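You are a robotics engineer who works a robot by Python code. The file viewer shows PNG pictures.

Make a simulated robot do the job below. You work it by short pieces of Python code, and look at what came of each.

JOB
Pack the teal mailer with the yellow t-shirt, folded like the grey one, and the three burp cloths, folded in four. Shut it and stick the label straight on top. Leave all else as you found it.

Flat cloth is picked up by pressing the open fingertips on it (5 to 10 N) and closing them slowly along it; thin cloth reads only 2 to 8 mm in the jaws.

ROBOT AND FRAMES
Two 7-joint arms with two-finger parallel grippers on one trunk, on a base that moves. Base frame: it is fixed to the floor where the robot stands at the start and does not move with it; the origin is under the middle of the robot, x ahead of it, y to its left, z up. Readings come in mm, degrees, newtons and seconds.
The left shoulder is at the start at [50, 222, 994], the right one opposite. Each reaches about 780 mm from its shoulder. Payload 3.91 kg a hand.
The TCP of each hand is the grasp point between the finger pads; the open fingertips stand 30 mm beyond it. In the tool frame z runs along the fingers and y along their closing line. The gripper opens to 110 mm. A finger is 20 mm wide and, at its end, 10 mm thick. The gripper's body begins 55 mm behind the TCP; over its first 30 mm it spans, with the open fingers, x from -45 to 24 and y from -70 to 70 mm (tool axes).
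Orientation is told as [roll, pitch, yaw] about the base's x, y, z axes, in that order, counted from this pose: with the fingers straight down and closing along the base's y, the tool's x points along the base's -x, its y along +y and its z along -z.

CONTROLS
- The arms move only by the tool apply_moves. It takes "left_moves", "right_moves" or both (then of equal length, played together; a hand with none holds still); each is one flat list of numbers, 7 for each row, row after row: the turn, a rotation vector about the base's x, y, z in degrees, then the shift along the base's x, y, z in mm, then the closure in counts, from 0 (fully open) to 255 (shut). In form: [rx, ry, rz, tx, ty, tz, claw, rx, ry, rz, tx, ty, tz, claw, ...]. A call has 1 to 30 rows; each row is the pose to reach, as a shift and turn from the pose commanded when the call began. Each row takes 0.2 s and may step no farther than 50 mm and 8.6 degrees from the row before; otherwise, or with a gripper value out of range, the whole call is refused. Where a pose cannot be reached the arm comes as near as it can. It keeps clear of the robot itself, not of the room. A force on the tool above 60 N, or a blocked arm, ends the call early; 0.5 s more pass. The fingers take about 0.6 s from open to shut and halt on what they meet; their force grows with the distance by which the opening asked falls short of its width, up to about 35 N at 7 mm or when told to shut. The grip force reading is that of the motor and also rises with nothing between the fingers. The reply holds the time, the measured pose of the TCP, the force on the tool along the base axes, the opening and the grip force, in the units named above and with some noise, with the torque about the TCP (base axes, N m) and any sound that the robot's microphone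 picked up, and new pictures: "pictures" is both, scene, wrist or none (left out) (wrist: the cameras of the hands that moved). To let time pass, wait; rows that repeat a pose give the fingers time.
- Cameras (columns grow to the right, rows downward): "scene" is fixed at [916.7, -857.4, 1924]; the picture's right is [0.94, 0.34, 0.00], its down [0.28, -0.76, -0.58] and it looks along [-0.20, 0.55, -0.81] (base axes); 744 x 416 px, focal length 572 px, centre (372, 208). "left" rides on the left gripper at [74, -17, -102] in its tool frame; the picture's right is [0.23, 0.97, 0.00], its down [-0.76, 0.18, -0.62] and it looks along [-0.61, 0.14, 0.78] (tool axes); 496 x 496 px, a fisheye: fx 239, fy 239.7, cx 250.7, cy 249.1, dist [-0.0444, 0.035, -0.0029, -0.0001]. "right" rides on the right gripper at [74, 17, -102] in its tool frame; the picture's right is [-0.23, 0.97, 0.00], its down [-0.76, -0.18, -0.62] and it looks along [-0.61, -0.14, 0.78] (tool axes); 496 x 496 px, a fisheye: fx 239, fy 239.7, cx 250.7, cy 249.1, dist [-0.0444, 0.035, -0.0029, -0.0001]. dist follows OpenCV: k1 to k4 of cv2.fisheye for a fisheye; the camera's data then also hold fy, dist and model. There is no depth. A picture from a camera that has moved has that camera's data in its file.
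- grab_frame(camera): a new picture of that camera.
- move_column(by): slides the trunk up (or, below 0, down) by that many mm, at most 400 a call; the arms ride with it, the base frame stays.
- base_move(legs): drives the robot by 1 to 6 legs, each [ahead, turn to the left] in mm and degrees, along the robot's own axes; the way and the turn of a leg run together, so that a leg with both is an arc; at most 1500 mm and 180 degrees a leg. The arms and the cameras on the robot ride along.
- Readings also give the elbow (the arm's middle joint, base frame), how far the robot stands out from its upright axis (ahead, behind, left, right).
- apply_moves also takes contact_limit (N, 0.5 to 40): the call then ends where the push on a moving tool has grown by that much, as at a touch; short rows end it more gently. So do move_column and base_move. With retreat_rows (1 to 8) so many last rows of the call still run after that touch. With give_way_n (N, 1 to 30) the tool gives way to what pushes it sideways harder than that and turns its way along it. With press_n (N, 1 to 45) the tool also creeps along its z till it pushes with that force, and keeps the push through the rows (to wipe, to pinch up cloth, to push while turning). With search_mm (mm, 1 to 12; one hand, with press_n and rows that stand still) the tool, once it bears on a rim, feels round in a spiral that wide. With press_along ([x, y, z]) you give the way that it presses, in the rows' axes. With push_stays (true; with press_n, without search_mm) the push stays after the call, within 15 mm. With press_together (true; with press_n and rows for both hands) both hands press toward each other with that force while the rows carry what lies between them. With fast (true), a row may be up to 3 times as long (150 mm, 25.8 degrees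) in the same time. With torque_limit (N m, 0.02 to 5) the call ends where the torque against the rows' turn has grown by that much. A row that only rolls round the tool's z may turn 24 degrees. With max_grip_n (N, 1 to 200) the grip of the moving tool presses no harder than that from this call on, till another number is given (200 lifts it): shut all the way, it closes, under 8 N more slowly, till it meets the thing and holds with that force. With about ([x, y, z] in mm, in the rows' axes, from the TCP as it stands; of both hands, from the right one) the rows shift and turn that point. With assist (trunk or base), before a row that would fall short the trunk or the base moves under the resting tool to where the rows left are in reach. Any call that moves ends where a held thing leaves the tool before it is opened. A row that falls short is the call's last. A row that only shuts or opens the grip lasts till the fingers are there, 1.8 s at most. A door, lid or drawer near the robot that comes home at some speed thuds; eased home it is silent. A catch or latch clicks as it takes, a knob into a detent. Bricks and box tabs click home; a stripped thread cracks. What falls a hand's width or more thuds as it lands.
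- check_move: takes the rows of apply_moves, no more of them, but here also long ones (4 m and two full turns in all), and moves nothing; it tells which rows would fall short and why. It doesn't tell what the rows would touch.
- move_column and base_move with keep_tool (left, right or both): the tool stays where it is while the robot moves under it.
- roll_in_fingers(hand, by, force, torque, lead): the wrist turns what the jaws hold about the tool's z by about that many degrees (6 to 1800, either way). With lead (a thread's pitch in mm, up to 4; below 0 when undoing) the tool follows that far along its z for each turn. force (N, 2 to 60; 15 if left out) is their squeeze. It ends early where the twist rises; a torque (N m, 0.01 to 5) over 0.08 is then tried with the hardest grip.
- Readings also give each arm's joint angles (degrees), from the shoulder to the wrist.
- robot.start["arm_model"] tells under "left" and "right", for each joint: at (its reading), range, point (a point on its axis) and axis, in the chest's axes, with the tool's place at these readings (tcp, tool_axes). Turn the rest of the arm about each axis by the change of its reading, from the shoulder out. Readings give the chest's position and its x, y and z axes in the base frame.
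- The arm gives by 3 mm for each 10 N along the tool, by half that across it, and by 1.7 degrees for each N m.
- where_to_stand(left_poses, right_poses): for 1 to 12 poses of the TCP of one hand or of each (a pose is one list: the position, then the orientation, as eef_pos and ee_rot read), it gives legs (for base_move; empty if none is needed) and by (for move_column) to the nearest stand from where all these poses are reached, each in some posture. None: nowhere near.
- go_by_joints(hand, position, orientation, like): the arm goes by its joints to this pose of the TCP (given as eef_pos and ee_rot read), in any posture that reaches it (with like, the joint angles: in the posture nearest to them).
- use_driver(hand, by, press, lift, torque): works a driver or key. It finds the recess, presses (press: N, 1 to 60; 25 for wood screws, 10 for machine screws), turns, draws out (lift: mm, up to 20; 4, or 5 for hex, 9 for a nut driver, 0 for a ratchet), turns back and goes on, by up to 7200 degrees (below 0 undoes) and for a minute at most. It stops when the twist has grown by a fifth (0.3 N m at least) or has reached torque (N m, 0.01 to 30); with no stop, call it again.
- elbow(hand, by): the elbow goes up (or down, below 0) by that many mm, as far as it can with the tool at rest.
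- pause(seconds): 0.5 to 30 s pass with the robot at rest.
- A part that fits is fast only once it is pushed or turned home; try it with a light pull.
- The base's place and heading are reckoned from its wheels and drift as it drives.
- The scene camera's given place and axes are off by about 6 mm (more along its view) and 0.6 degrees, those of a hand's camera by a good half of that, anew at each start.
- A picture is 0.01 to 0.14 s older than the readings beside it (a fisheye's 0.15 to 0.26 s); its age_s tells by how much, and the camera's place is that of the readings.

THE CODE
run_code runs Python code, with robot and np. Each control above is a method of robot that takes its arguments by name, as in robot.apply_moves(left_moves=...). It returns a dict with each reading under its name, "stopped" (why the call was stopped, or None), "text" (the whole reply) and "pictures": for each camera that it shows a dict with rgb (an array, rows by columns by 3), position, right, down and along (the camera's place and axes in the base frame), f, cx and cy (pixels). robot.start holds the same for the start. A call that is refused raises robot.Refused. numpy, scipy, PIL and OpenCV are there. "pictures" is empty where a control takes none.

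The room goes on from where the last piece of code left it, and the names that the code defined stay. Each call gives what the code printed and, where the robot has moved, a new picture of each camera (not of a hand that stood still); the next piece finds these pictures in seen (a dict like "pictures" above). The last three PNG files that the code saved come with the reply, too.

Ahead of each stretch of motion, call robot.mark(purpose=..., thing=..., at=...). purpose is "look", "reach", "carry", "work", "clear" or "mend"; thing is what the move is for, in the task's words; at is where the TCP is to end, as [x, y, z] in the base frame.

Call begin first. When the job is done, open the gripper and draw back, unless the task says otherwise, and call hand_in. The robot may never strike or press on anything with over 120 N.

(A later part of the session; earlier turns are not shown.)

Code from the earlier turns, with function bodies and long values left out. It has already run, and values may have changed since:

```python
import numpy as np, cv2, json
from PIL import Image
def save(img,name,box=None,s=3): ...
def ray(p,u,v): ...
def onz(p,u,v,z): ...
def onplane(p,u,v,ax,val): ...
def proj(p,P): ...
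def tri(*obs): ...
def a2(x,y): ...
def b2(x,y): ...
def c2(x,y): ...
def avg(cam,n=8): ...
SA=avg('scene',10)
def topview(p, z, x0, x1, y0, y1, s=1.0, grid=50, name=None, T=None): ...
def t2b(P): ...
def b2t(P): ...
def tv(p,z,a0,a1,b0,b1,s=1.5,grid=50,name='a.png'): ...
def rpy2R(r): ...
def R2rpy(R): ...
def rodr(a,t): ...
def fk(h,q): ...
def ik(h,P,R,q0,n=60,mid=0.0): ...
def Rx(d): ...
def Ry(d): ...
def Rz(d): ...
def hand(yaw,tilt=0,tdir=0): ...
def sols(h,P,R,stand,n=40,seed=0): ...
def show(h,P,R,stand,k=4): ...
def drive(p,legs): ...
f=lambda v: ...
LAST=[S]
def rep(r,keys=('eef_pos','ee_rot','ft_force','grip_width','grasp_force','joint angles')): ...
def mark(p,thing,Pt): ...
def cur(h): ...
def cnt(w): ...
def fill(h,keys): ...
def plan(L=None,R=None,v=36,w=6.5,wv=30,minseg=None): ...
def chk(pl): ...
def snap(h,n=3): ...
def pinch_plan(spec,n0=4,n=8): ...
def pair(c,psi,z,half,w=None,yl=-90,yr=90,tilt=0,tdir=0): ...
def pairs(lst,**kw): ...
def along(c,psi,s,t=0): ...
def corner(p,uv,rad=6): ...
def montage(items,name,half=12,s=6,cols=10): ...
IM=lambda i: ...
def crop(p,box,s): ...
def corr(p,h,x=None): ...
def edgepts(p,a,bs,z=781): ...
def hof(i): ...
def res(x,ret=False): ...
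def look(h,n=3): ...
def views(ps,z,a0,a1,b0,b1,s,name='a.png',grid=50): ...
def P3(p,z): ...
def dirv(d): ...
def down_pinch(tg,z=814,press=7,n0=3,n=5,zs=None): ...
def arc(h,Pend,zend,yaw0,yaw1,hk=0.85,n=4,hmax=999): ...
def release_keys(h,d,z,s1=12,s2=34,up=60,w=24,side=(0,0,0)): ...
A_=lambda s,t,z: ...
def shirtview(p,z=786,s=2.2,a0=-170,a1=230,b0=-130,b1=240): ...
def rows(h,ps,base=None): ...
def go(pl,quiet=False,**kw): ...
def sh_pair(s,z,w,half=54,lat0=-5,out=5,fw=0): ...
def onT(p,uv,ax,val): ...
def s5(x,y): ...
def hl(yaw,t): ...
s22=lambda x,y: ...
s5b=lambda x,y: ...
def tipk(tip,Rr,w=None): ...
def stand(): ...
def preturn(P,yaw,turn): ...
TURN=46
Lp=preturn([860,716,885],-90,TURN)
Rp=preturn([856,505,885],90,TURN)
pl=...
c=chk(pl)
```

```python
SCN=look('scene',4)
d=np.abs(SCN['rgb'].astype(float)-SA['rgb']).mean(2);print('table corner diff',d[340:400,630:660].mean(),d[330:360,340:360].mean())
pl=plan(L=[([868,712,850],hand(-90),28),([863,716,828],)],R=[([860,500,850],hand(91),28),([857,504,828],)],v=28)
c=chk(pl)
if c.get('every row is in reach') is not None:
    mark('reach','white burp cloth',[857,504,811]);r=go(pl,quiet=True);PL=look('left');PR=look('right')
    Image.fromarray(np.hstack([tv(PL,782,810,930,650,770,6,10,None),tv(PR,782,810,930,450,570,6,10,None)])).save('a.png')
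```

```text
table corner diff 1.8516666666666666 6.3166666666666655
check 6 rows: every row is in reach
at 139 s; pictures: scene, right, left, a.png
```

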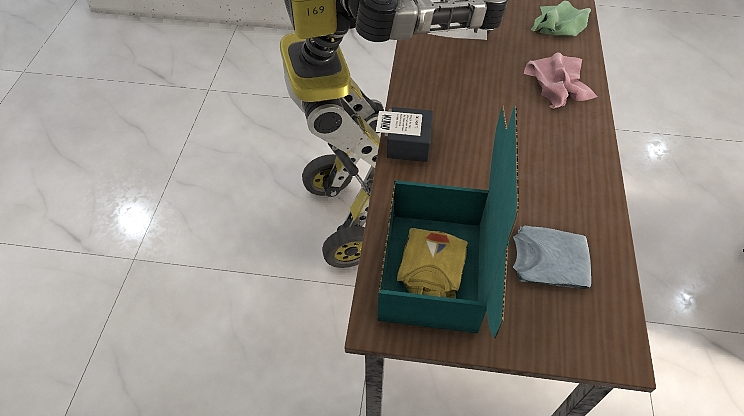

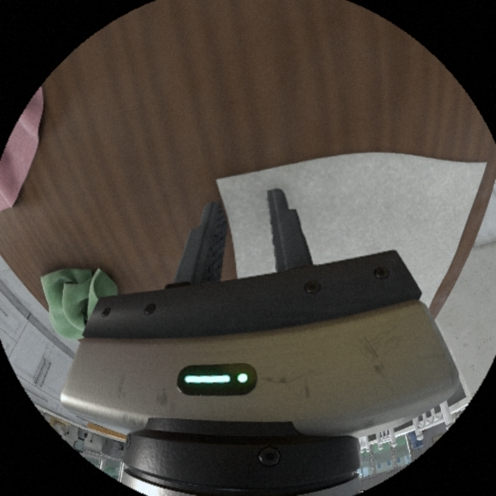

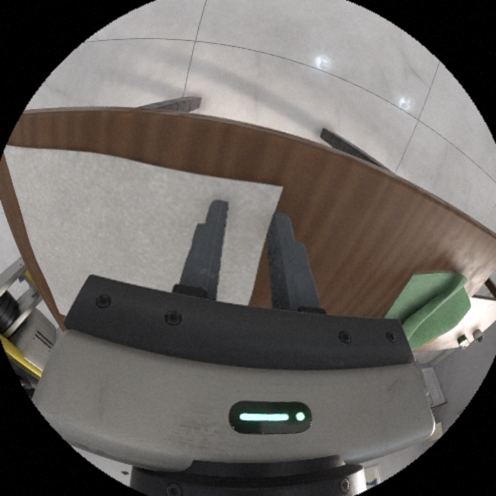

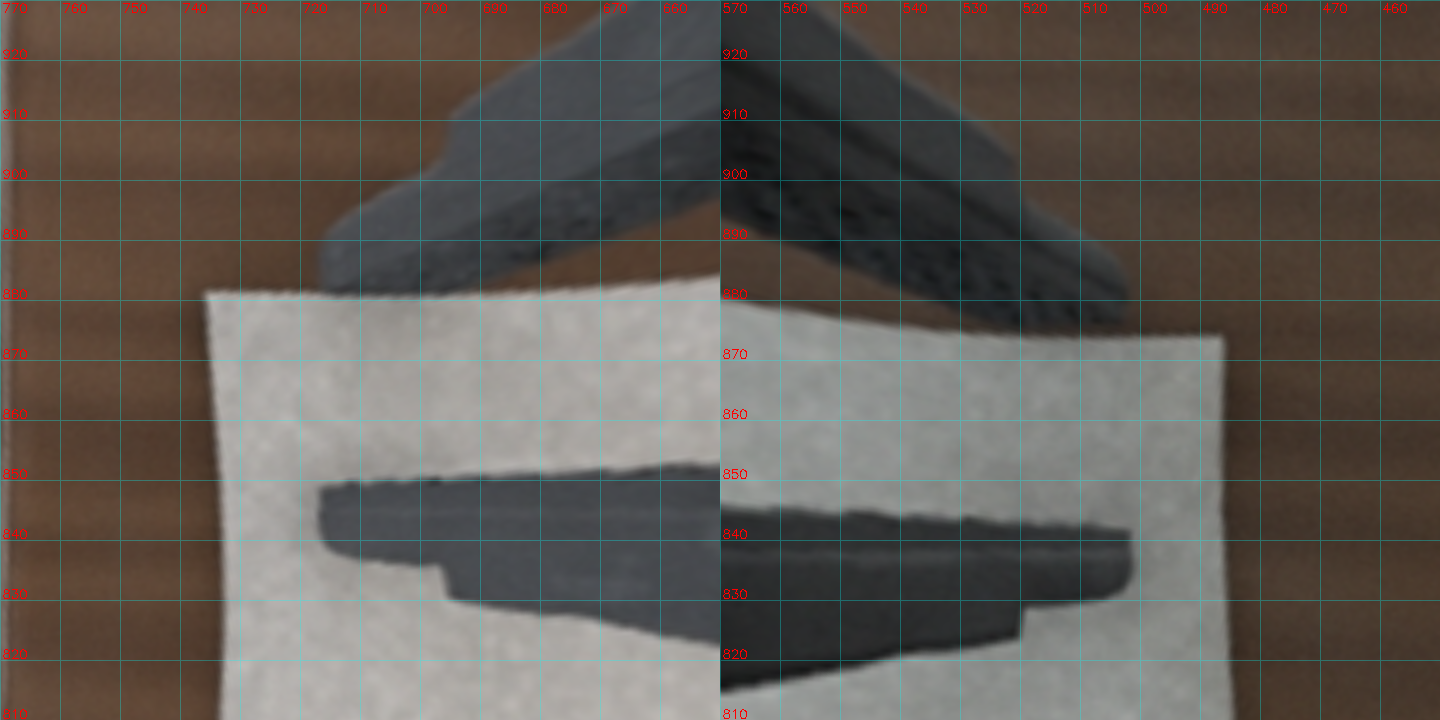

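```python
def pinch_now(tg,z=813,press=7,n0=3,n=5,zs=None):
    kw={('L' if h=='left' else 'R'):[(P3(t[0],(zs or {}).get(h,z)),t[1],t[2])] for h,t in tg.items()}
    r=go(plan(**kw,v=14),quiet=True)
    if r['stopped']: return r
    print('down',{h:(b2t(r[h+'_eef_pos']).round(1).tolist(),r[h+'_ft_force'][2]) for h in tg})
    pl=pinch_plan({h:(-1,np.zeros(3) if t[3] is None else np.array(t[3])*(t[2]-3)/2) for h,t in tg.items()},n0,n)
    for h in pl: pl[h].append(pl[h][-1])
    return go(pl,press_n=press)
def showgrip():
    global PL,PR
    PL=look('left');PR=look('right')
    Image.fromarray(np.hstack([crop(PL,(180,140,320,280),5),crop(PR,(180,130,320,270),5)])).save('a.png')
r=pinch_now({'left':((861.5,716),hand(-90),28,dirv(180)),'right':((854.5,504.5),hand(90),28,dirv(180))},z=812.5)
showgrip()
```

```text
down {'left': ([861.5, 716.1, 812.4], 0.8), 'right': ([855.3, 504.0, 812.4], 1.5)}
t 141.9 stopped None base [369.2, 356.1, 35.6] chest [370.3, 353.6, 1124.4]
   left T [850.4 715.3 811.5] F [0.9 1.6 7.8] w 0.0 g 27.3 q [ 76.  34. -89.  63.  82. -78. -83.] el [ 567.  727. 1061.]
   right T [843.  505.  811.6] F [ 1.6 -0.6  6.4] w 8.4 g 22.3 q [ 78.  -2. -98.  64.  82. -78.   0.] el [ 826.  223. 1061.]
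   > left joints allow a turn about the tool's z of: [80.0, -260.0] | right joints allow a turn about the tool's z of: [170.0, -170.0] | stops so far: 1
at 142 s; pictures: scene, right, left, a.png
```

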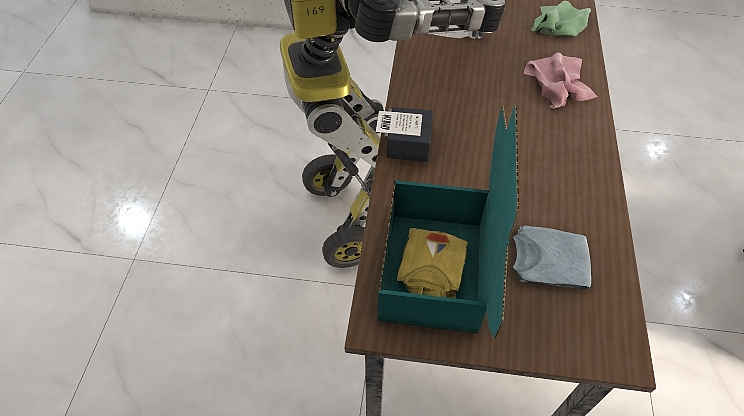

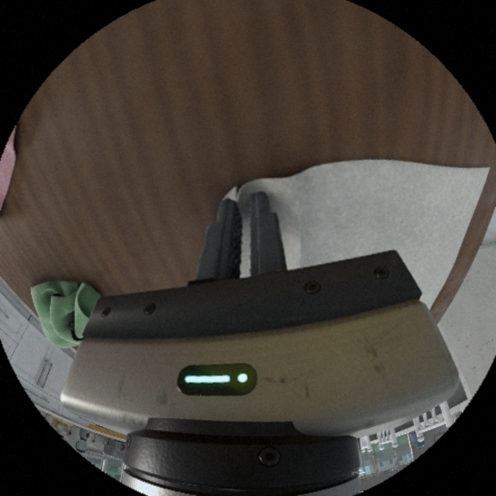

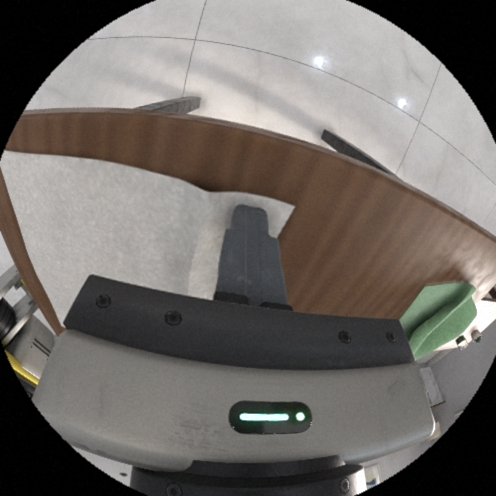

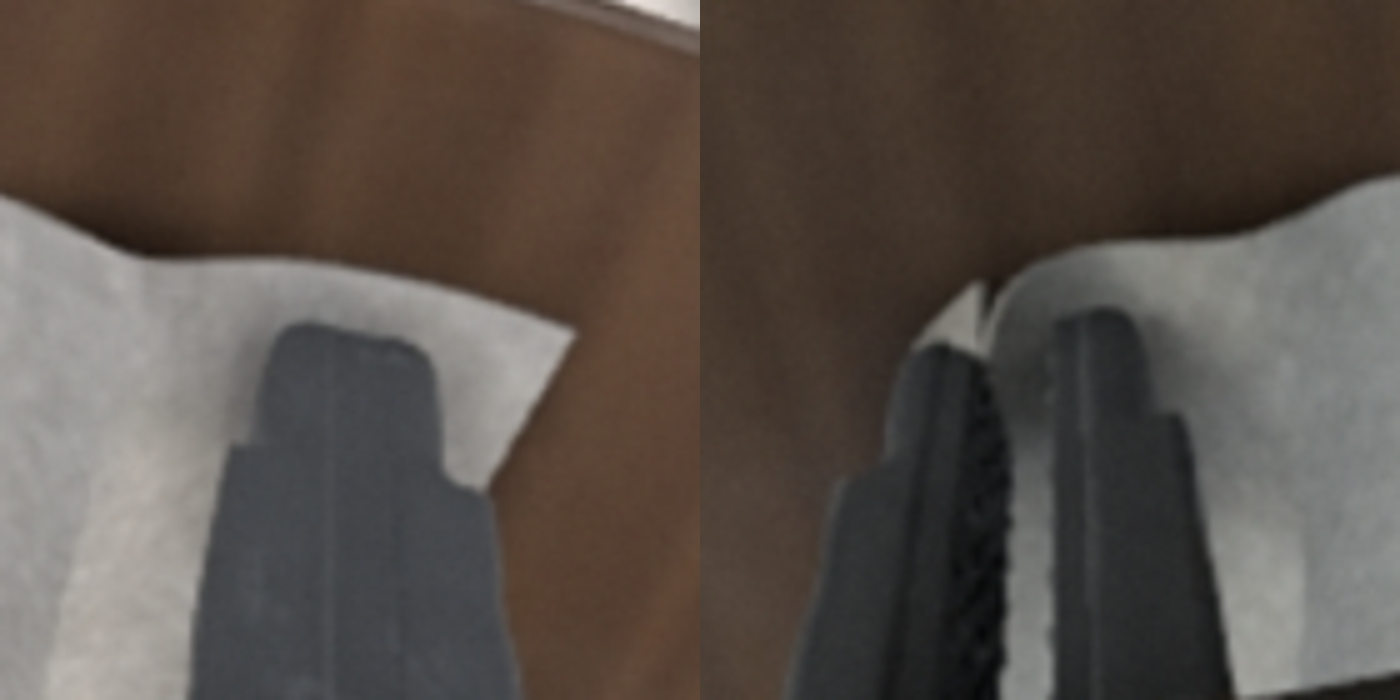

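```python
PR=look('right',8);PL=look('left',4)
save(PR['rgb'],'a.png',(205,165,305,265),10)
Image.fromarray(np.hstack([tv(PL,782,760,900,640,770,6,10,None),tv(PR,782,760,900,450,580,6,10,None)])).save('b.png')
```

```text
at 142 s; pictures: a.png, b.png
```

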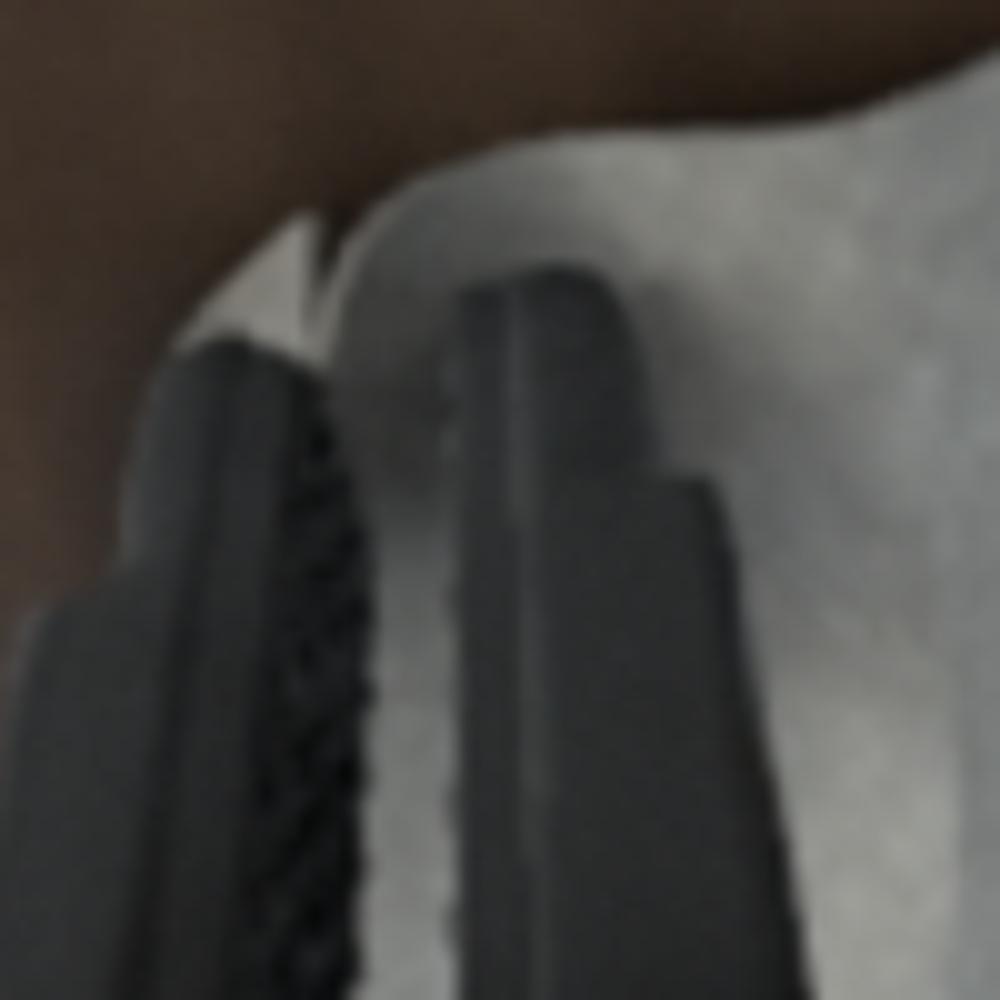

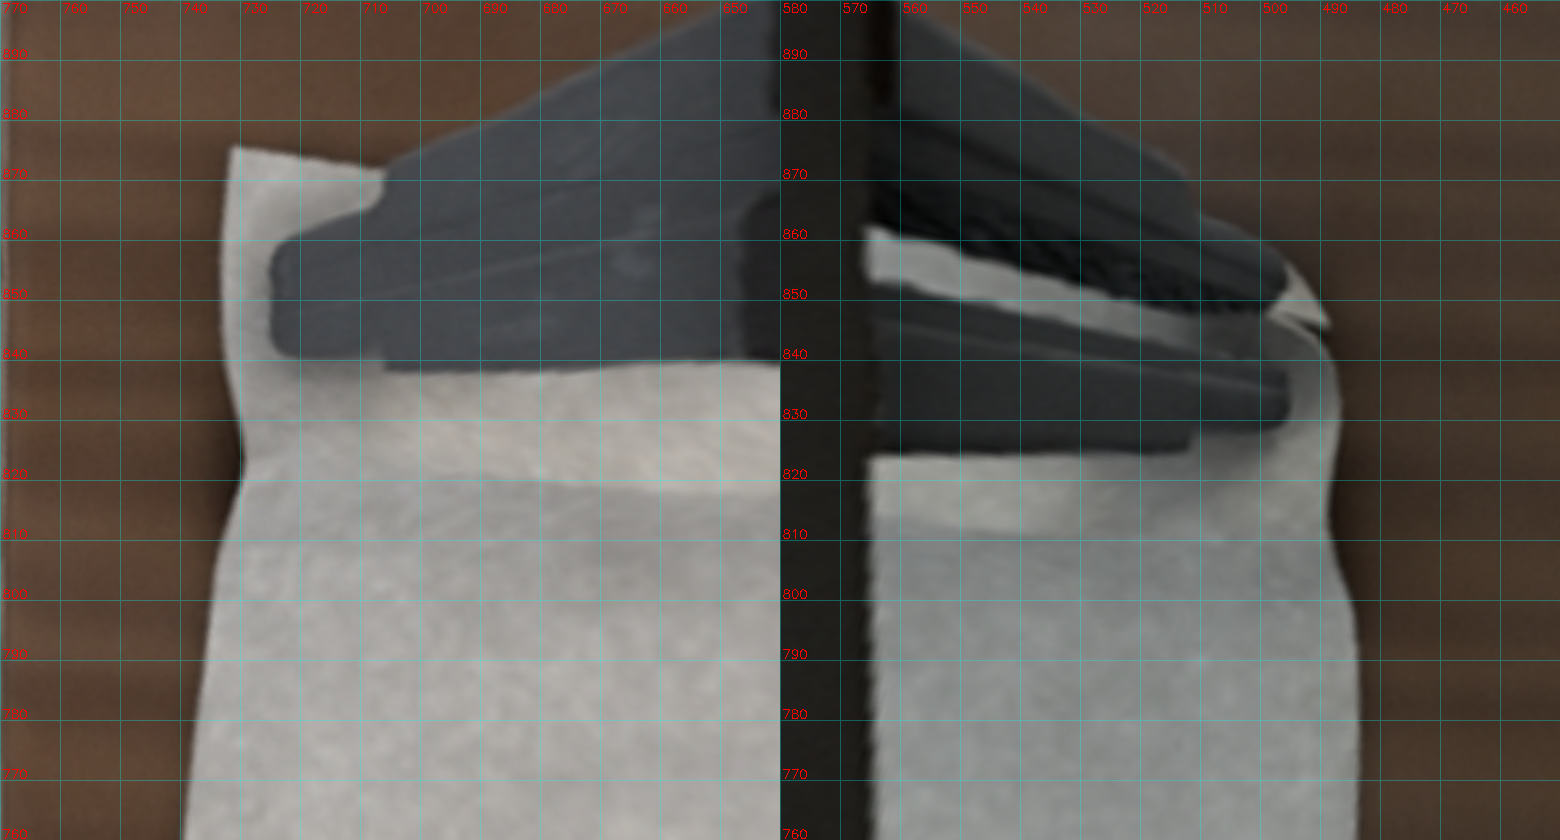

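```python
mark('mend','white burp cloth',[848,714,811])
Pr=cur('right')[0]
r=go(plan(L=[([850,715,822],None,10),([847,714,824],None,44)],R=[(P3(Pr,818),),(P3(Pr,820),)],v=10,wv=15))
showgrip()
Image.fromarray(np.hstack([tv(PL,782,760,900,640,770,6,10,None),tv(PR,782,760,900,450,580,6,10,None)])).save('b.png')
```

```text
t 143.2 stopped None base [369.2, 356.1, 35.6] chest [370.7, 354.4, 1124.3]
   left T [845.3 715.1 822.8] F [-0.8  2.2 -0.2] w 44.2 g 0.1 q [ 76.  36. -88.  66.  82. -80. -82.] el [ 562.  732. 1066.]
   right T [842.3 504.2 819. ] F [-1.8 -2.3 -0.4] w 2.2 g 35.1 q [ 79.  -1. -97.  65.  82. -79.   1.] el [ 828.  221. 1065.]
   > left joints allow a turn about the tool's z of: [90.0, -250.0] | right joints allow a turn about the tool's z of: [170.0, -170.0] | stops so far: 1
at 143 s; pictures: scene, right, left, a.png, b.png
```

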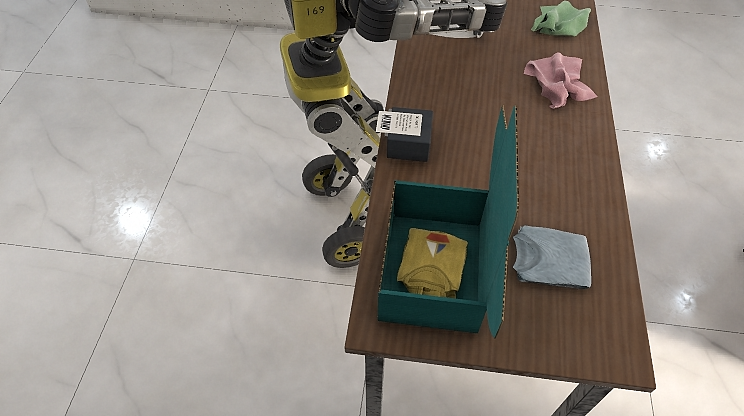

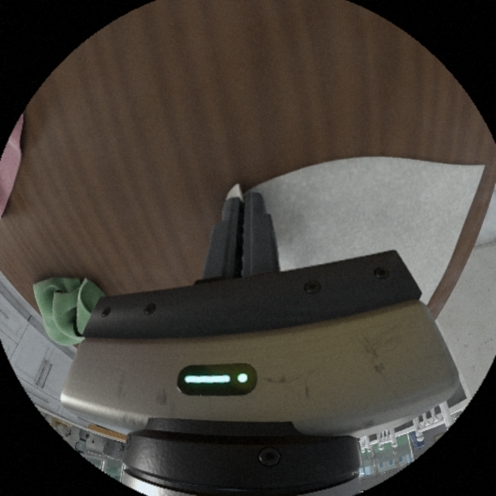

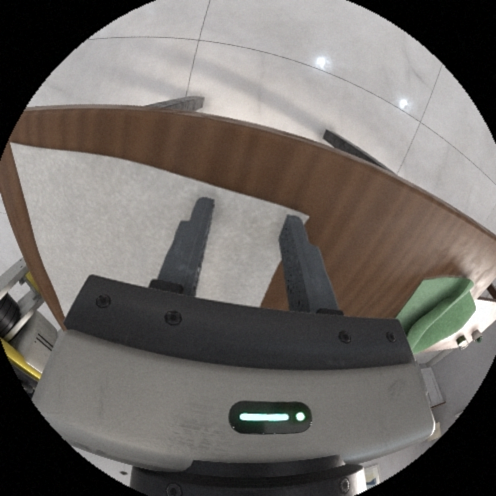

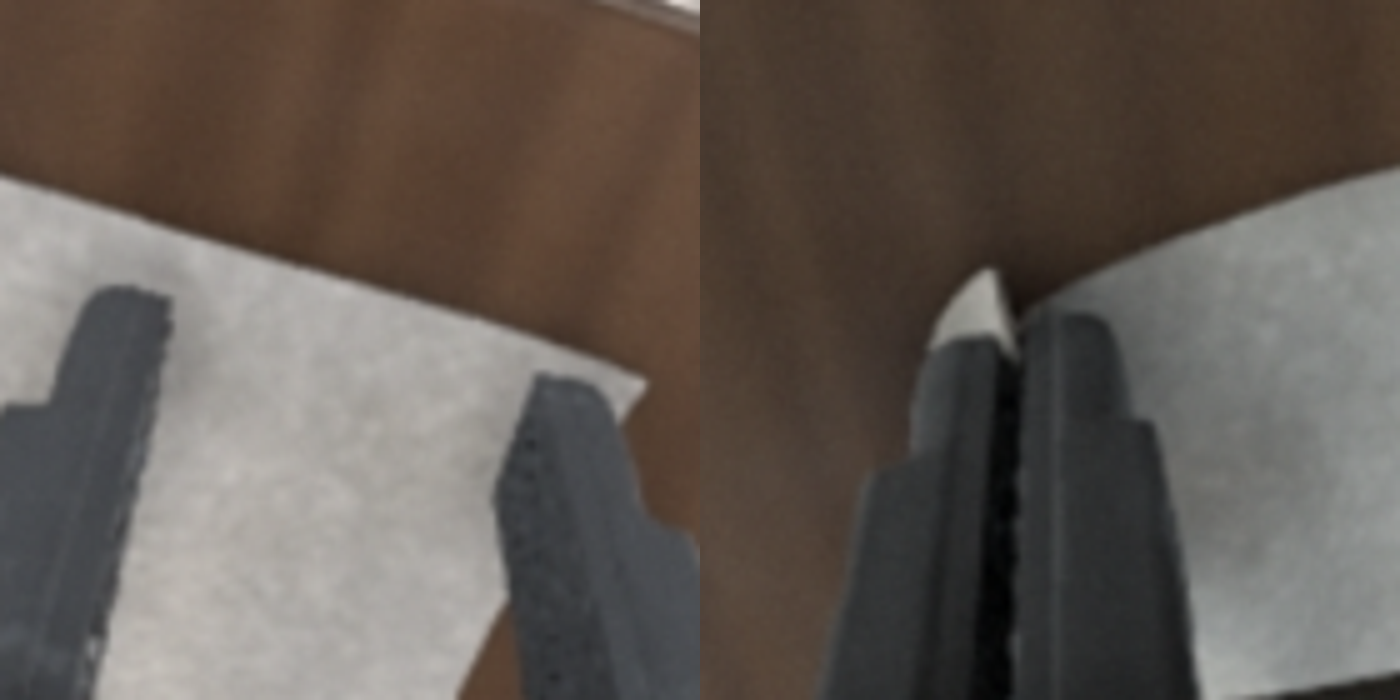

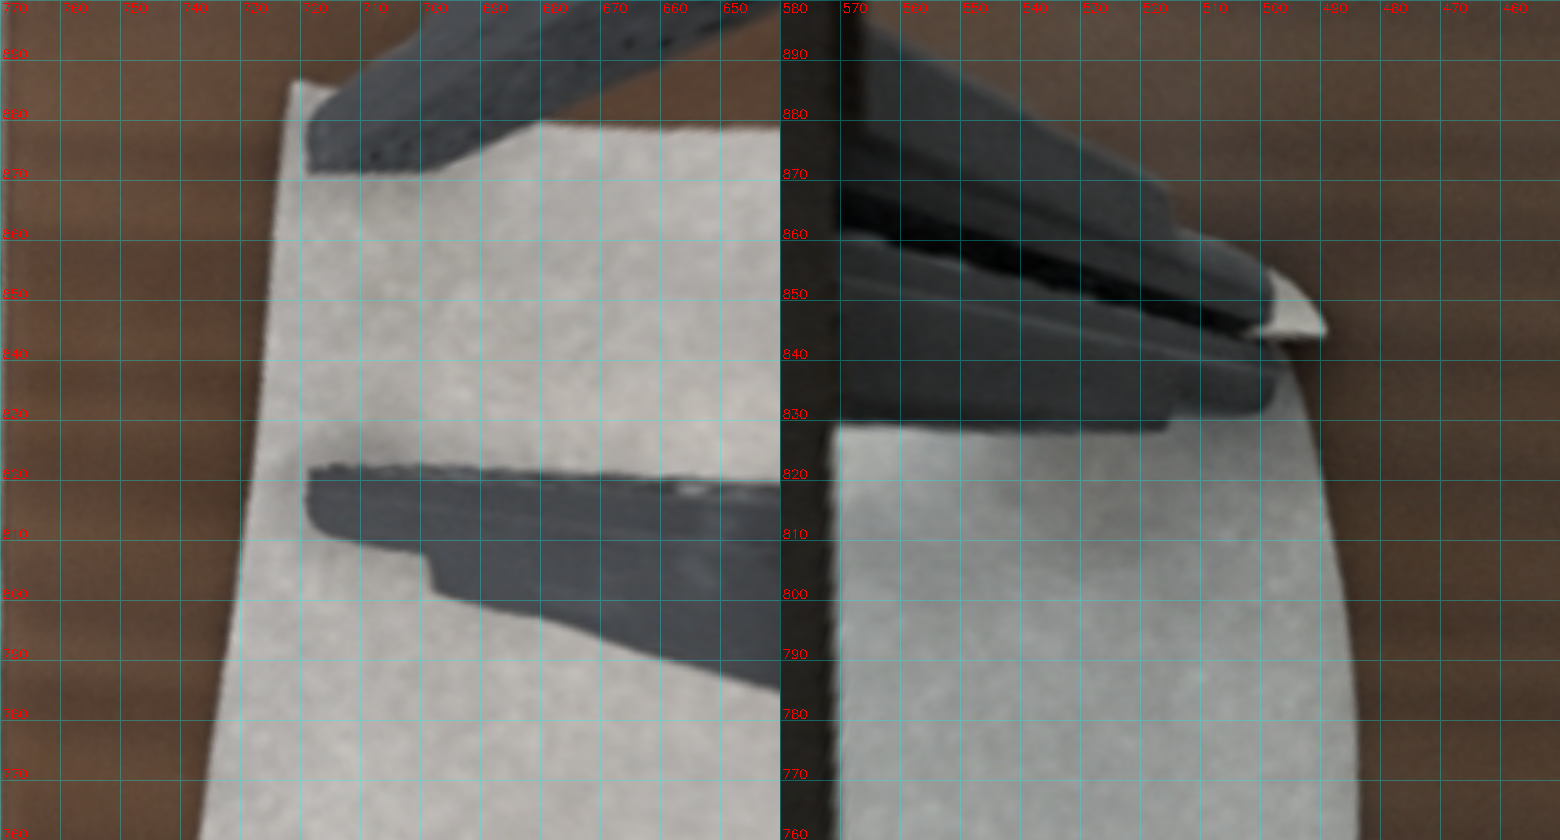

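```python
r=pinch_now({'left':((854,706),hand(-94),42,dirv(176))},z=812.5,n=7,press=8)
showgrip()
```

```text
down {'left': ([853.7, 706.0, 812.3], 1.1)}
t 147.0 stopped None base [369.2, 356.1, 35.6] chest [370.5, 353.9, 1124.3]
   left T [836.9 706.4 811.4] F [-1.4  2.   9.1] w 2.5 g 35.0 q [ 75.  37. -88.  69.  81. -79. -84.] el [ 555.  735. 1060.]
   right T [842.1 503.8 819.3] F [-2.6 -1.8 -0.1] w 2.2 g 34.9 q [ 79.  -1. -97.  65.  82. -79.   1.] el [ 828.  221. 1065.]
   > left joints allow a turn about the tool's z of: [80.0, -260.0] | stops so far: 1
at 147 s; pictures: scene, left, a.png
```

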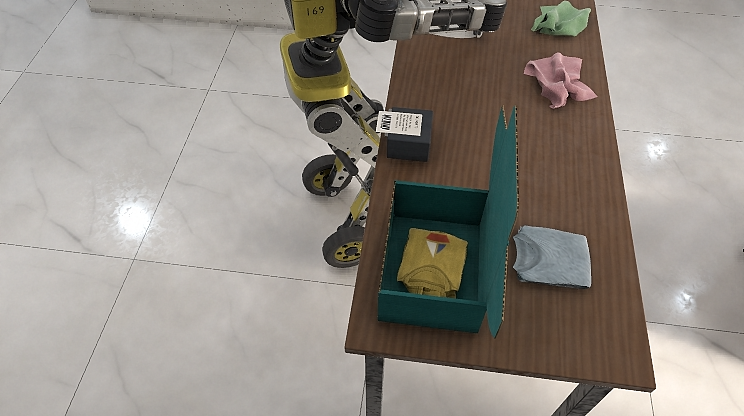

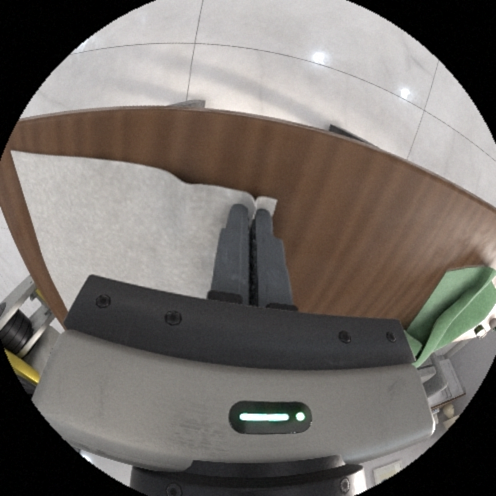

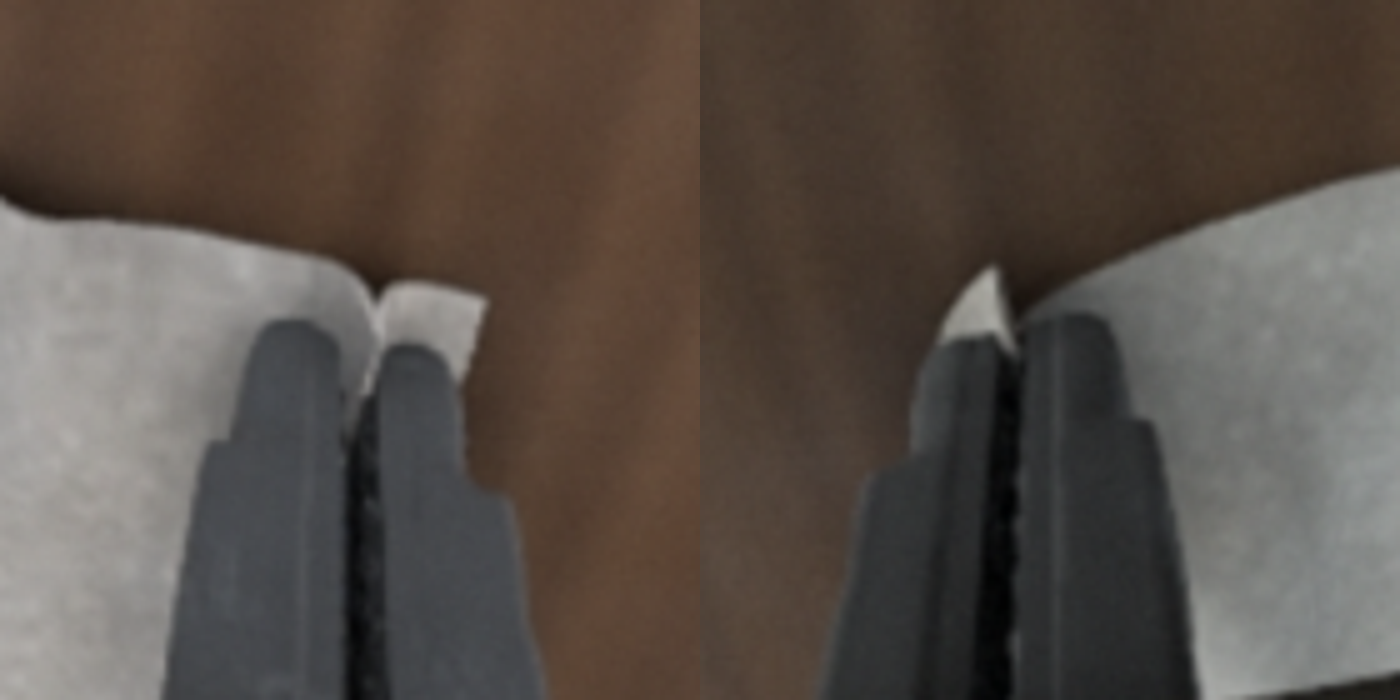

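```python
pl=plan(L=arc('left',[680,723],823,-94,-90,0.8),R=arc('right',[657,514],823,90,90,0.76),v=20)
c=chk(pl)
if c.get('every row is in reach') is not None:
    mark('work','white burp cloth',[657,514,823]);r=go(pl);showgrip()
    views([PL,PR],783,590,800,460,780,2.6,'b.png',25)
```

```text
check 14 rows: every row is in reach
t 150.3 stopped None base [369.2, 356.1, 35.6] chest [370.6, 354.0, 1124.8]
   left T [677.7 723.2 823.6] F [-2.4  0.2  5.2] w 2.5 g 34.8 q [ 72.  68. -90. 106.  79. -77. -73.] el [ 406.  786. 1084.]
   right T [657.6 514.5 823.4] F [-0.9 -0.2  1.8] w 2.2 g 35.0 q [  78.  -12. -101.   86.   79.  -81.   33.] el [ 798.  265. 1062.]
   > left joints allow a turn about the tool's z of: [100.0, -240.0] | right joints allow a turn about the tool's z of: [140.0, -200.0] | stops so far: 1
at 150 s; pictures: scene, right, left, a.png, b.png
```

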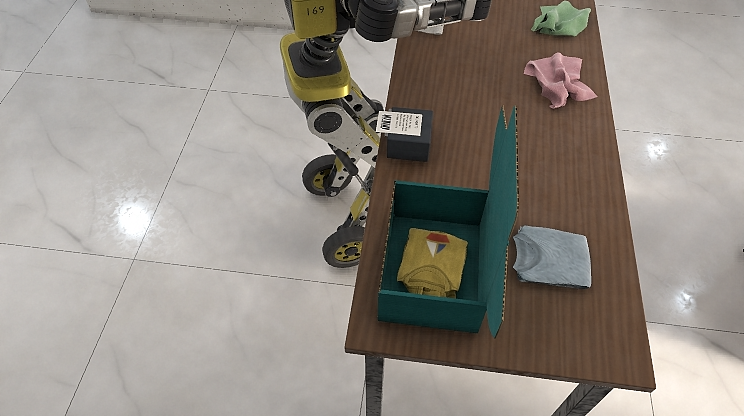

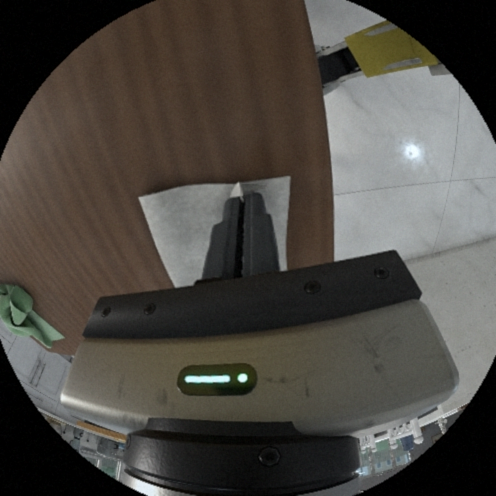

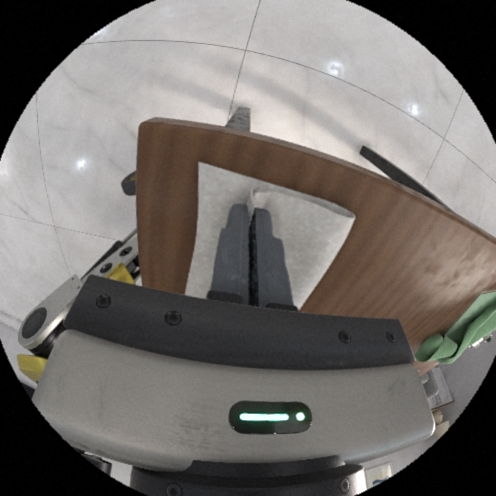

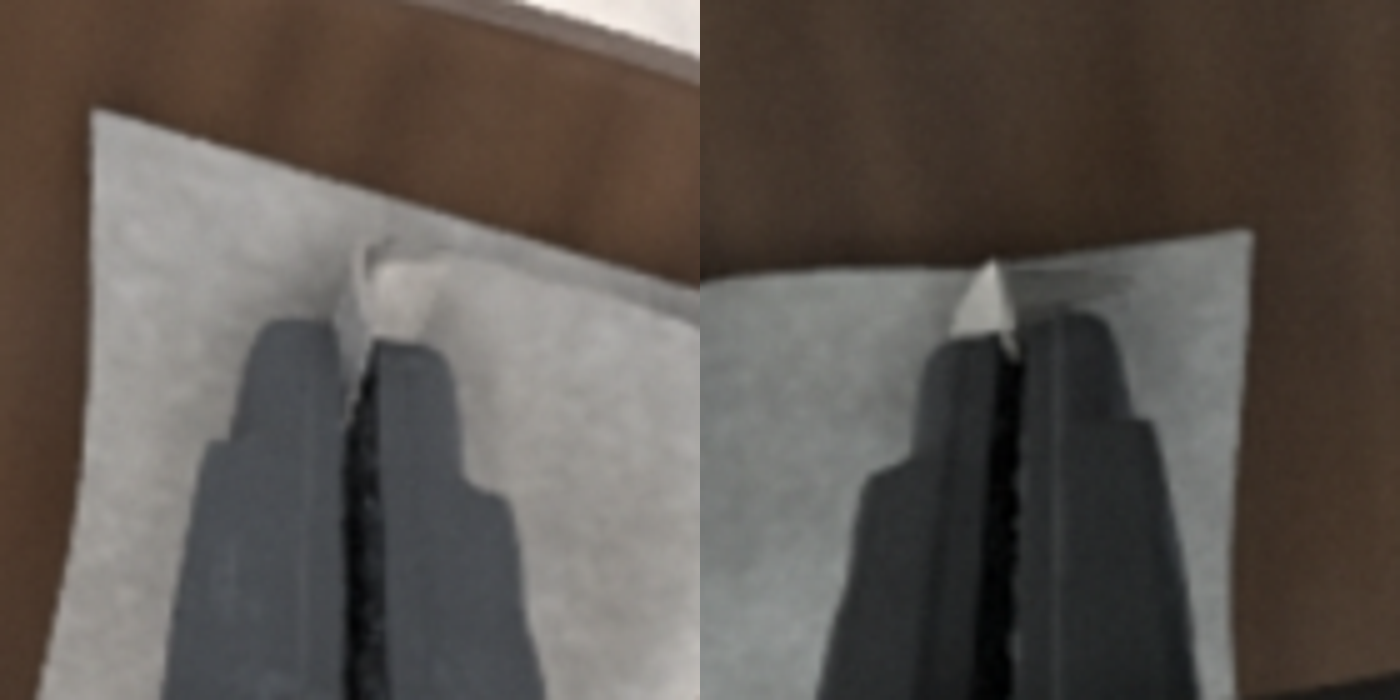

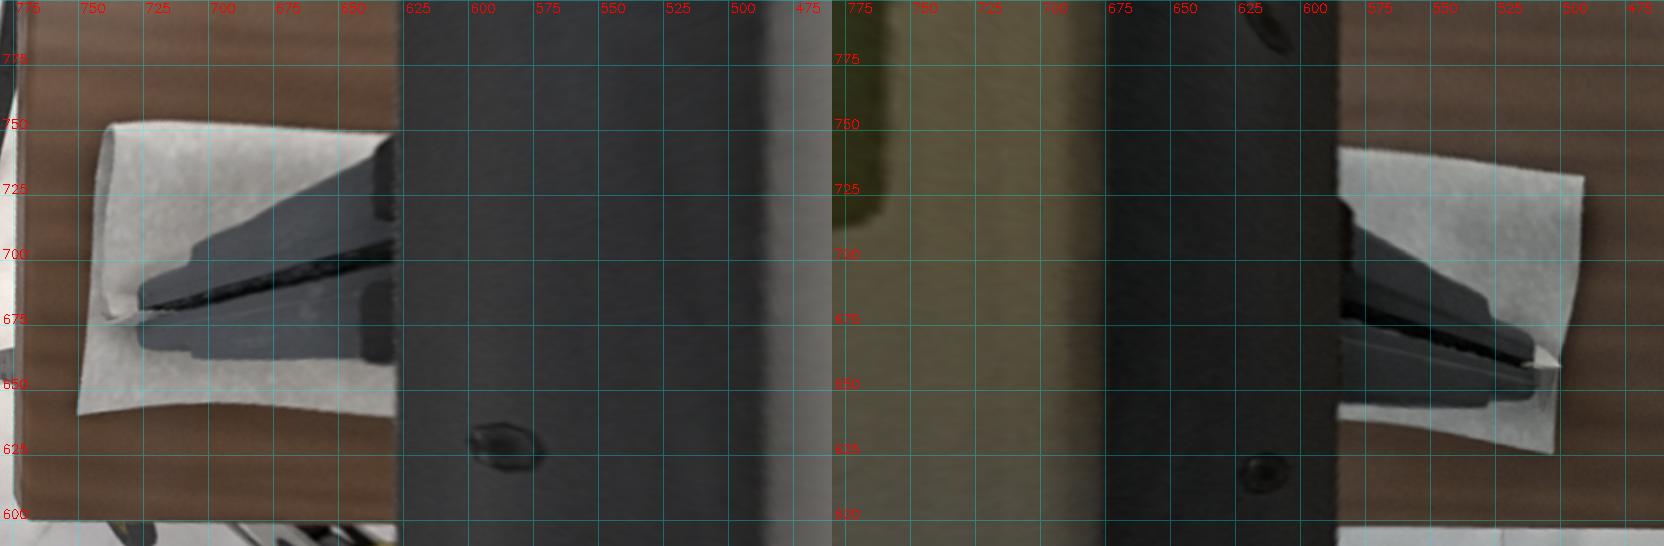

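```python
PR=look('right',10);PL=look('left',10)
def stretch(im,lo,hi): return np.clip((im.astype(float)-lo)*255/(hi-lo),0,255).astype(np.uint8)
Image.fromarray(stretch(crop(PR,(130,160,300,240),9),50,170)).save('a.png')
Image.fromarray(stretch(crop(PL,(190,150,365,250),9),90,210)).save('b.png')
```

```text
at 150 s; pictures: a.png, b.png
```

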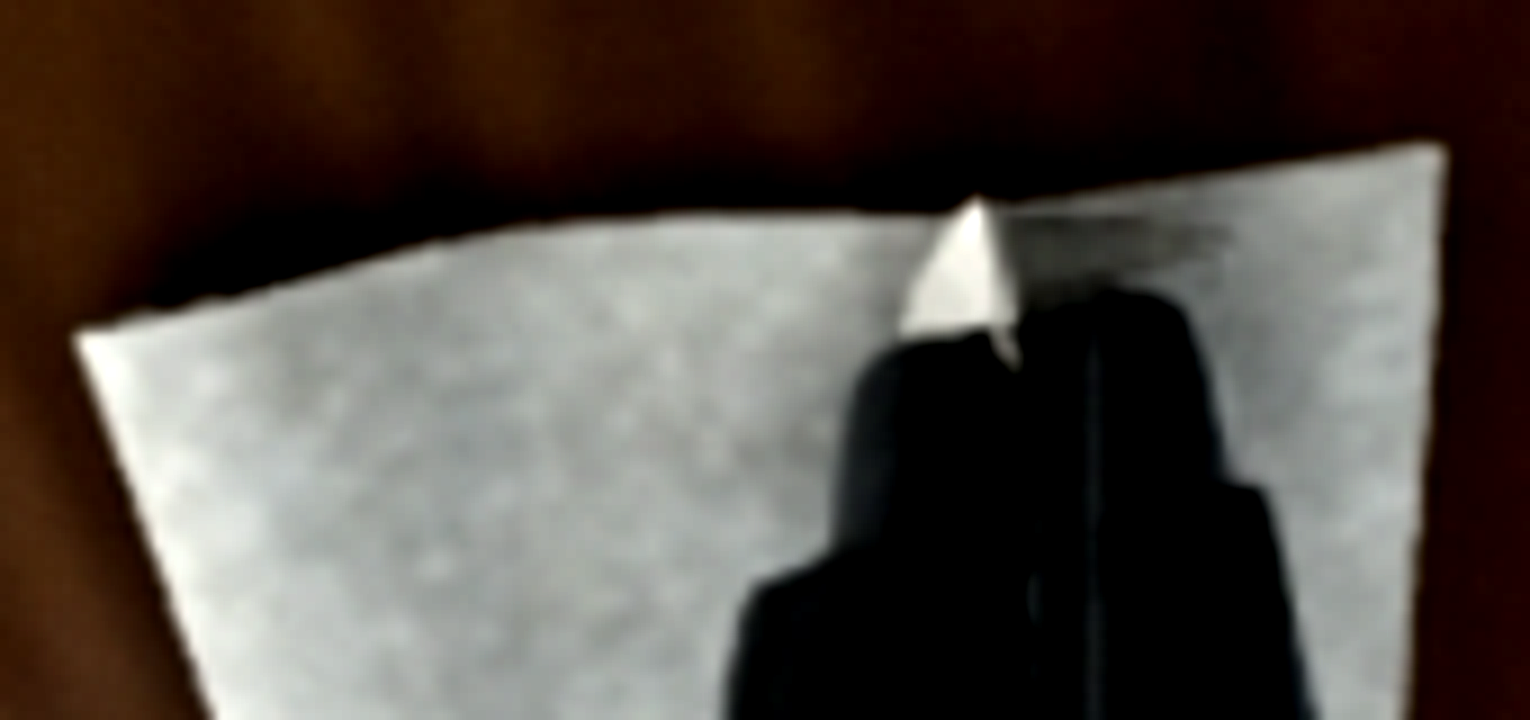

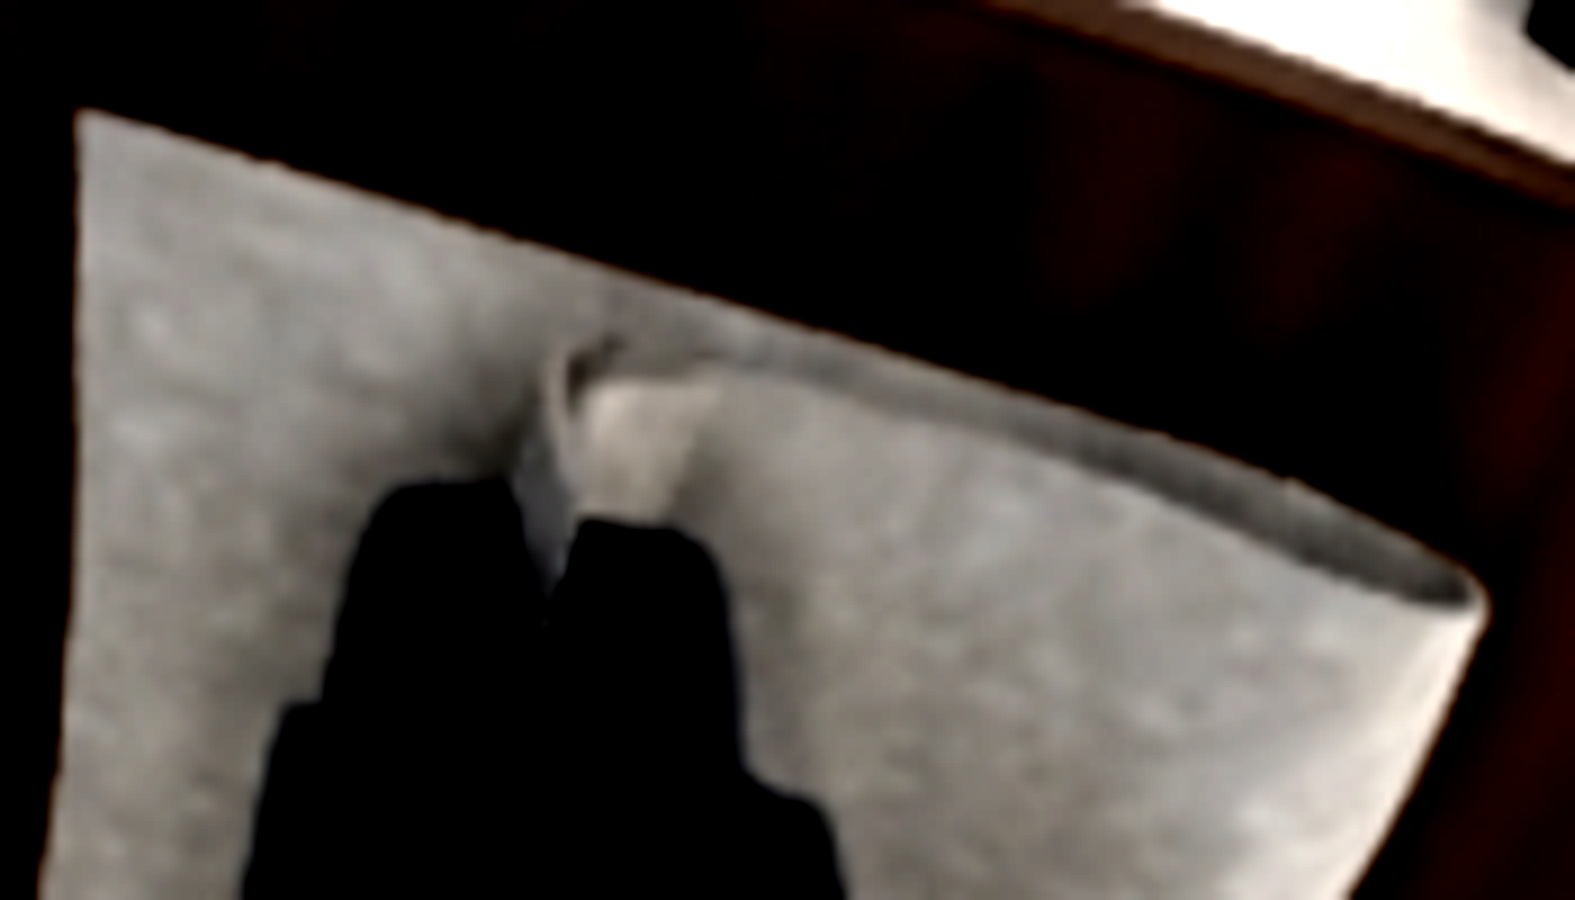

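```python
Lk=[([688,724,836],),([697,725,823],),([684,725,821],None,28),([648,725,821],None,28),([650,722,885],None,28)]
Rk=[([672,517,838],),([685,519,823],),([672,519,821],None,28),([640,519,821],None,28),([655,519,880],None,40)]
mark('clear','white burp cloth',[655,519,880])
r=go(plan(L=Lk,R=Rk,v=16,wv=12,minseg=[1.5,1.5,2,2,1]));PL=look('left');PR=look('right')
views([PL,PR],783,590,800,460,780,2.6,'b.png',25)
```

```text
t 153.4 stopped None base [369.2, 356.1, 35.6] chest [370.7, 354.4, 1123.8]
   left T [649.9 722.6 883.6] F [-1.3  2.9 -0.2] w 28.0 g 0.0 q [ 76.  75. -84. 115.  84. -85. -73.] el [ 371.  787. 1103.]
   right T [654.8 518.9 879.6] F [-2.1 -1.9 -1.3] w 40.6 g 0.1 q [ 84. -12. -95.  88.  84. -86.  34.] el [ 800.  270. 1090.]
   > left joints allow a turn about the tool's z of: [90.0, -240.0] | right joints allow a turn about the tool's z of: [140.0, -200.0] | stops so far: 1
at 153 s; pictures: scene, right, left, b.png
```

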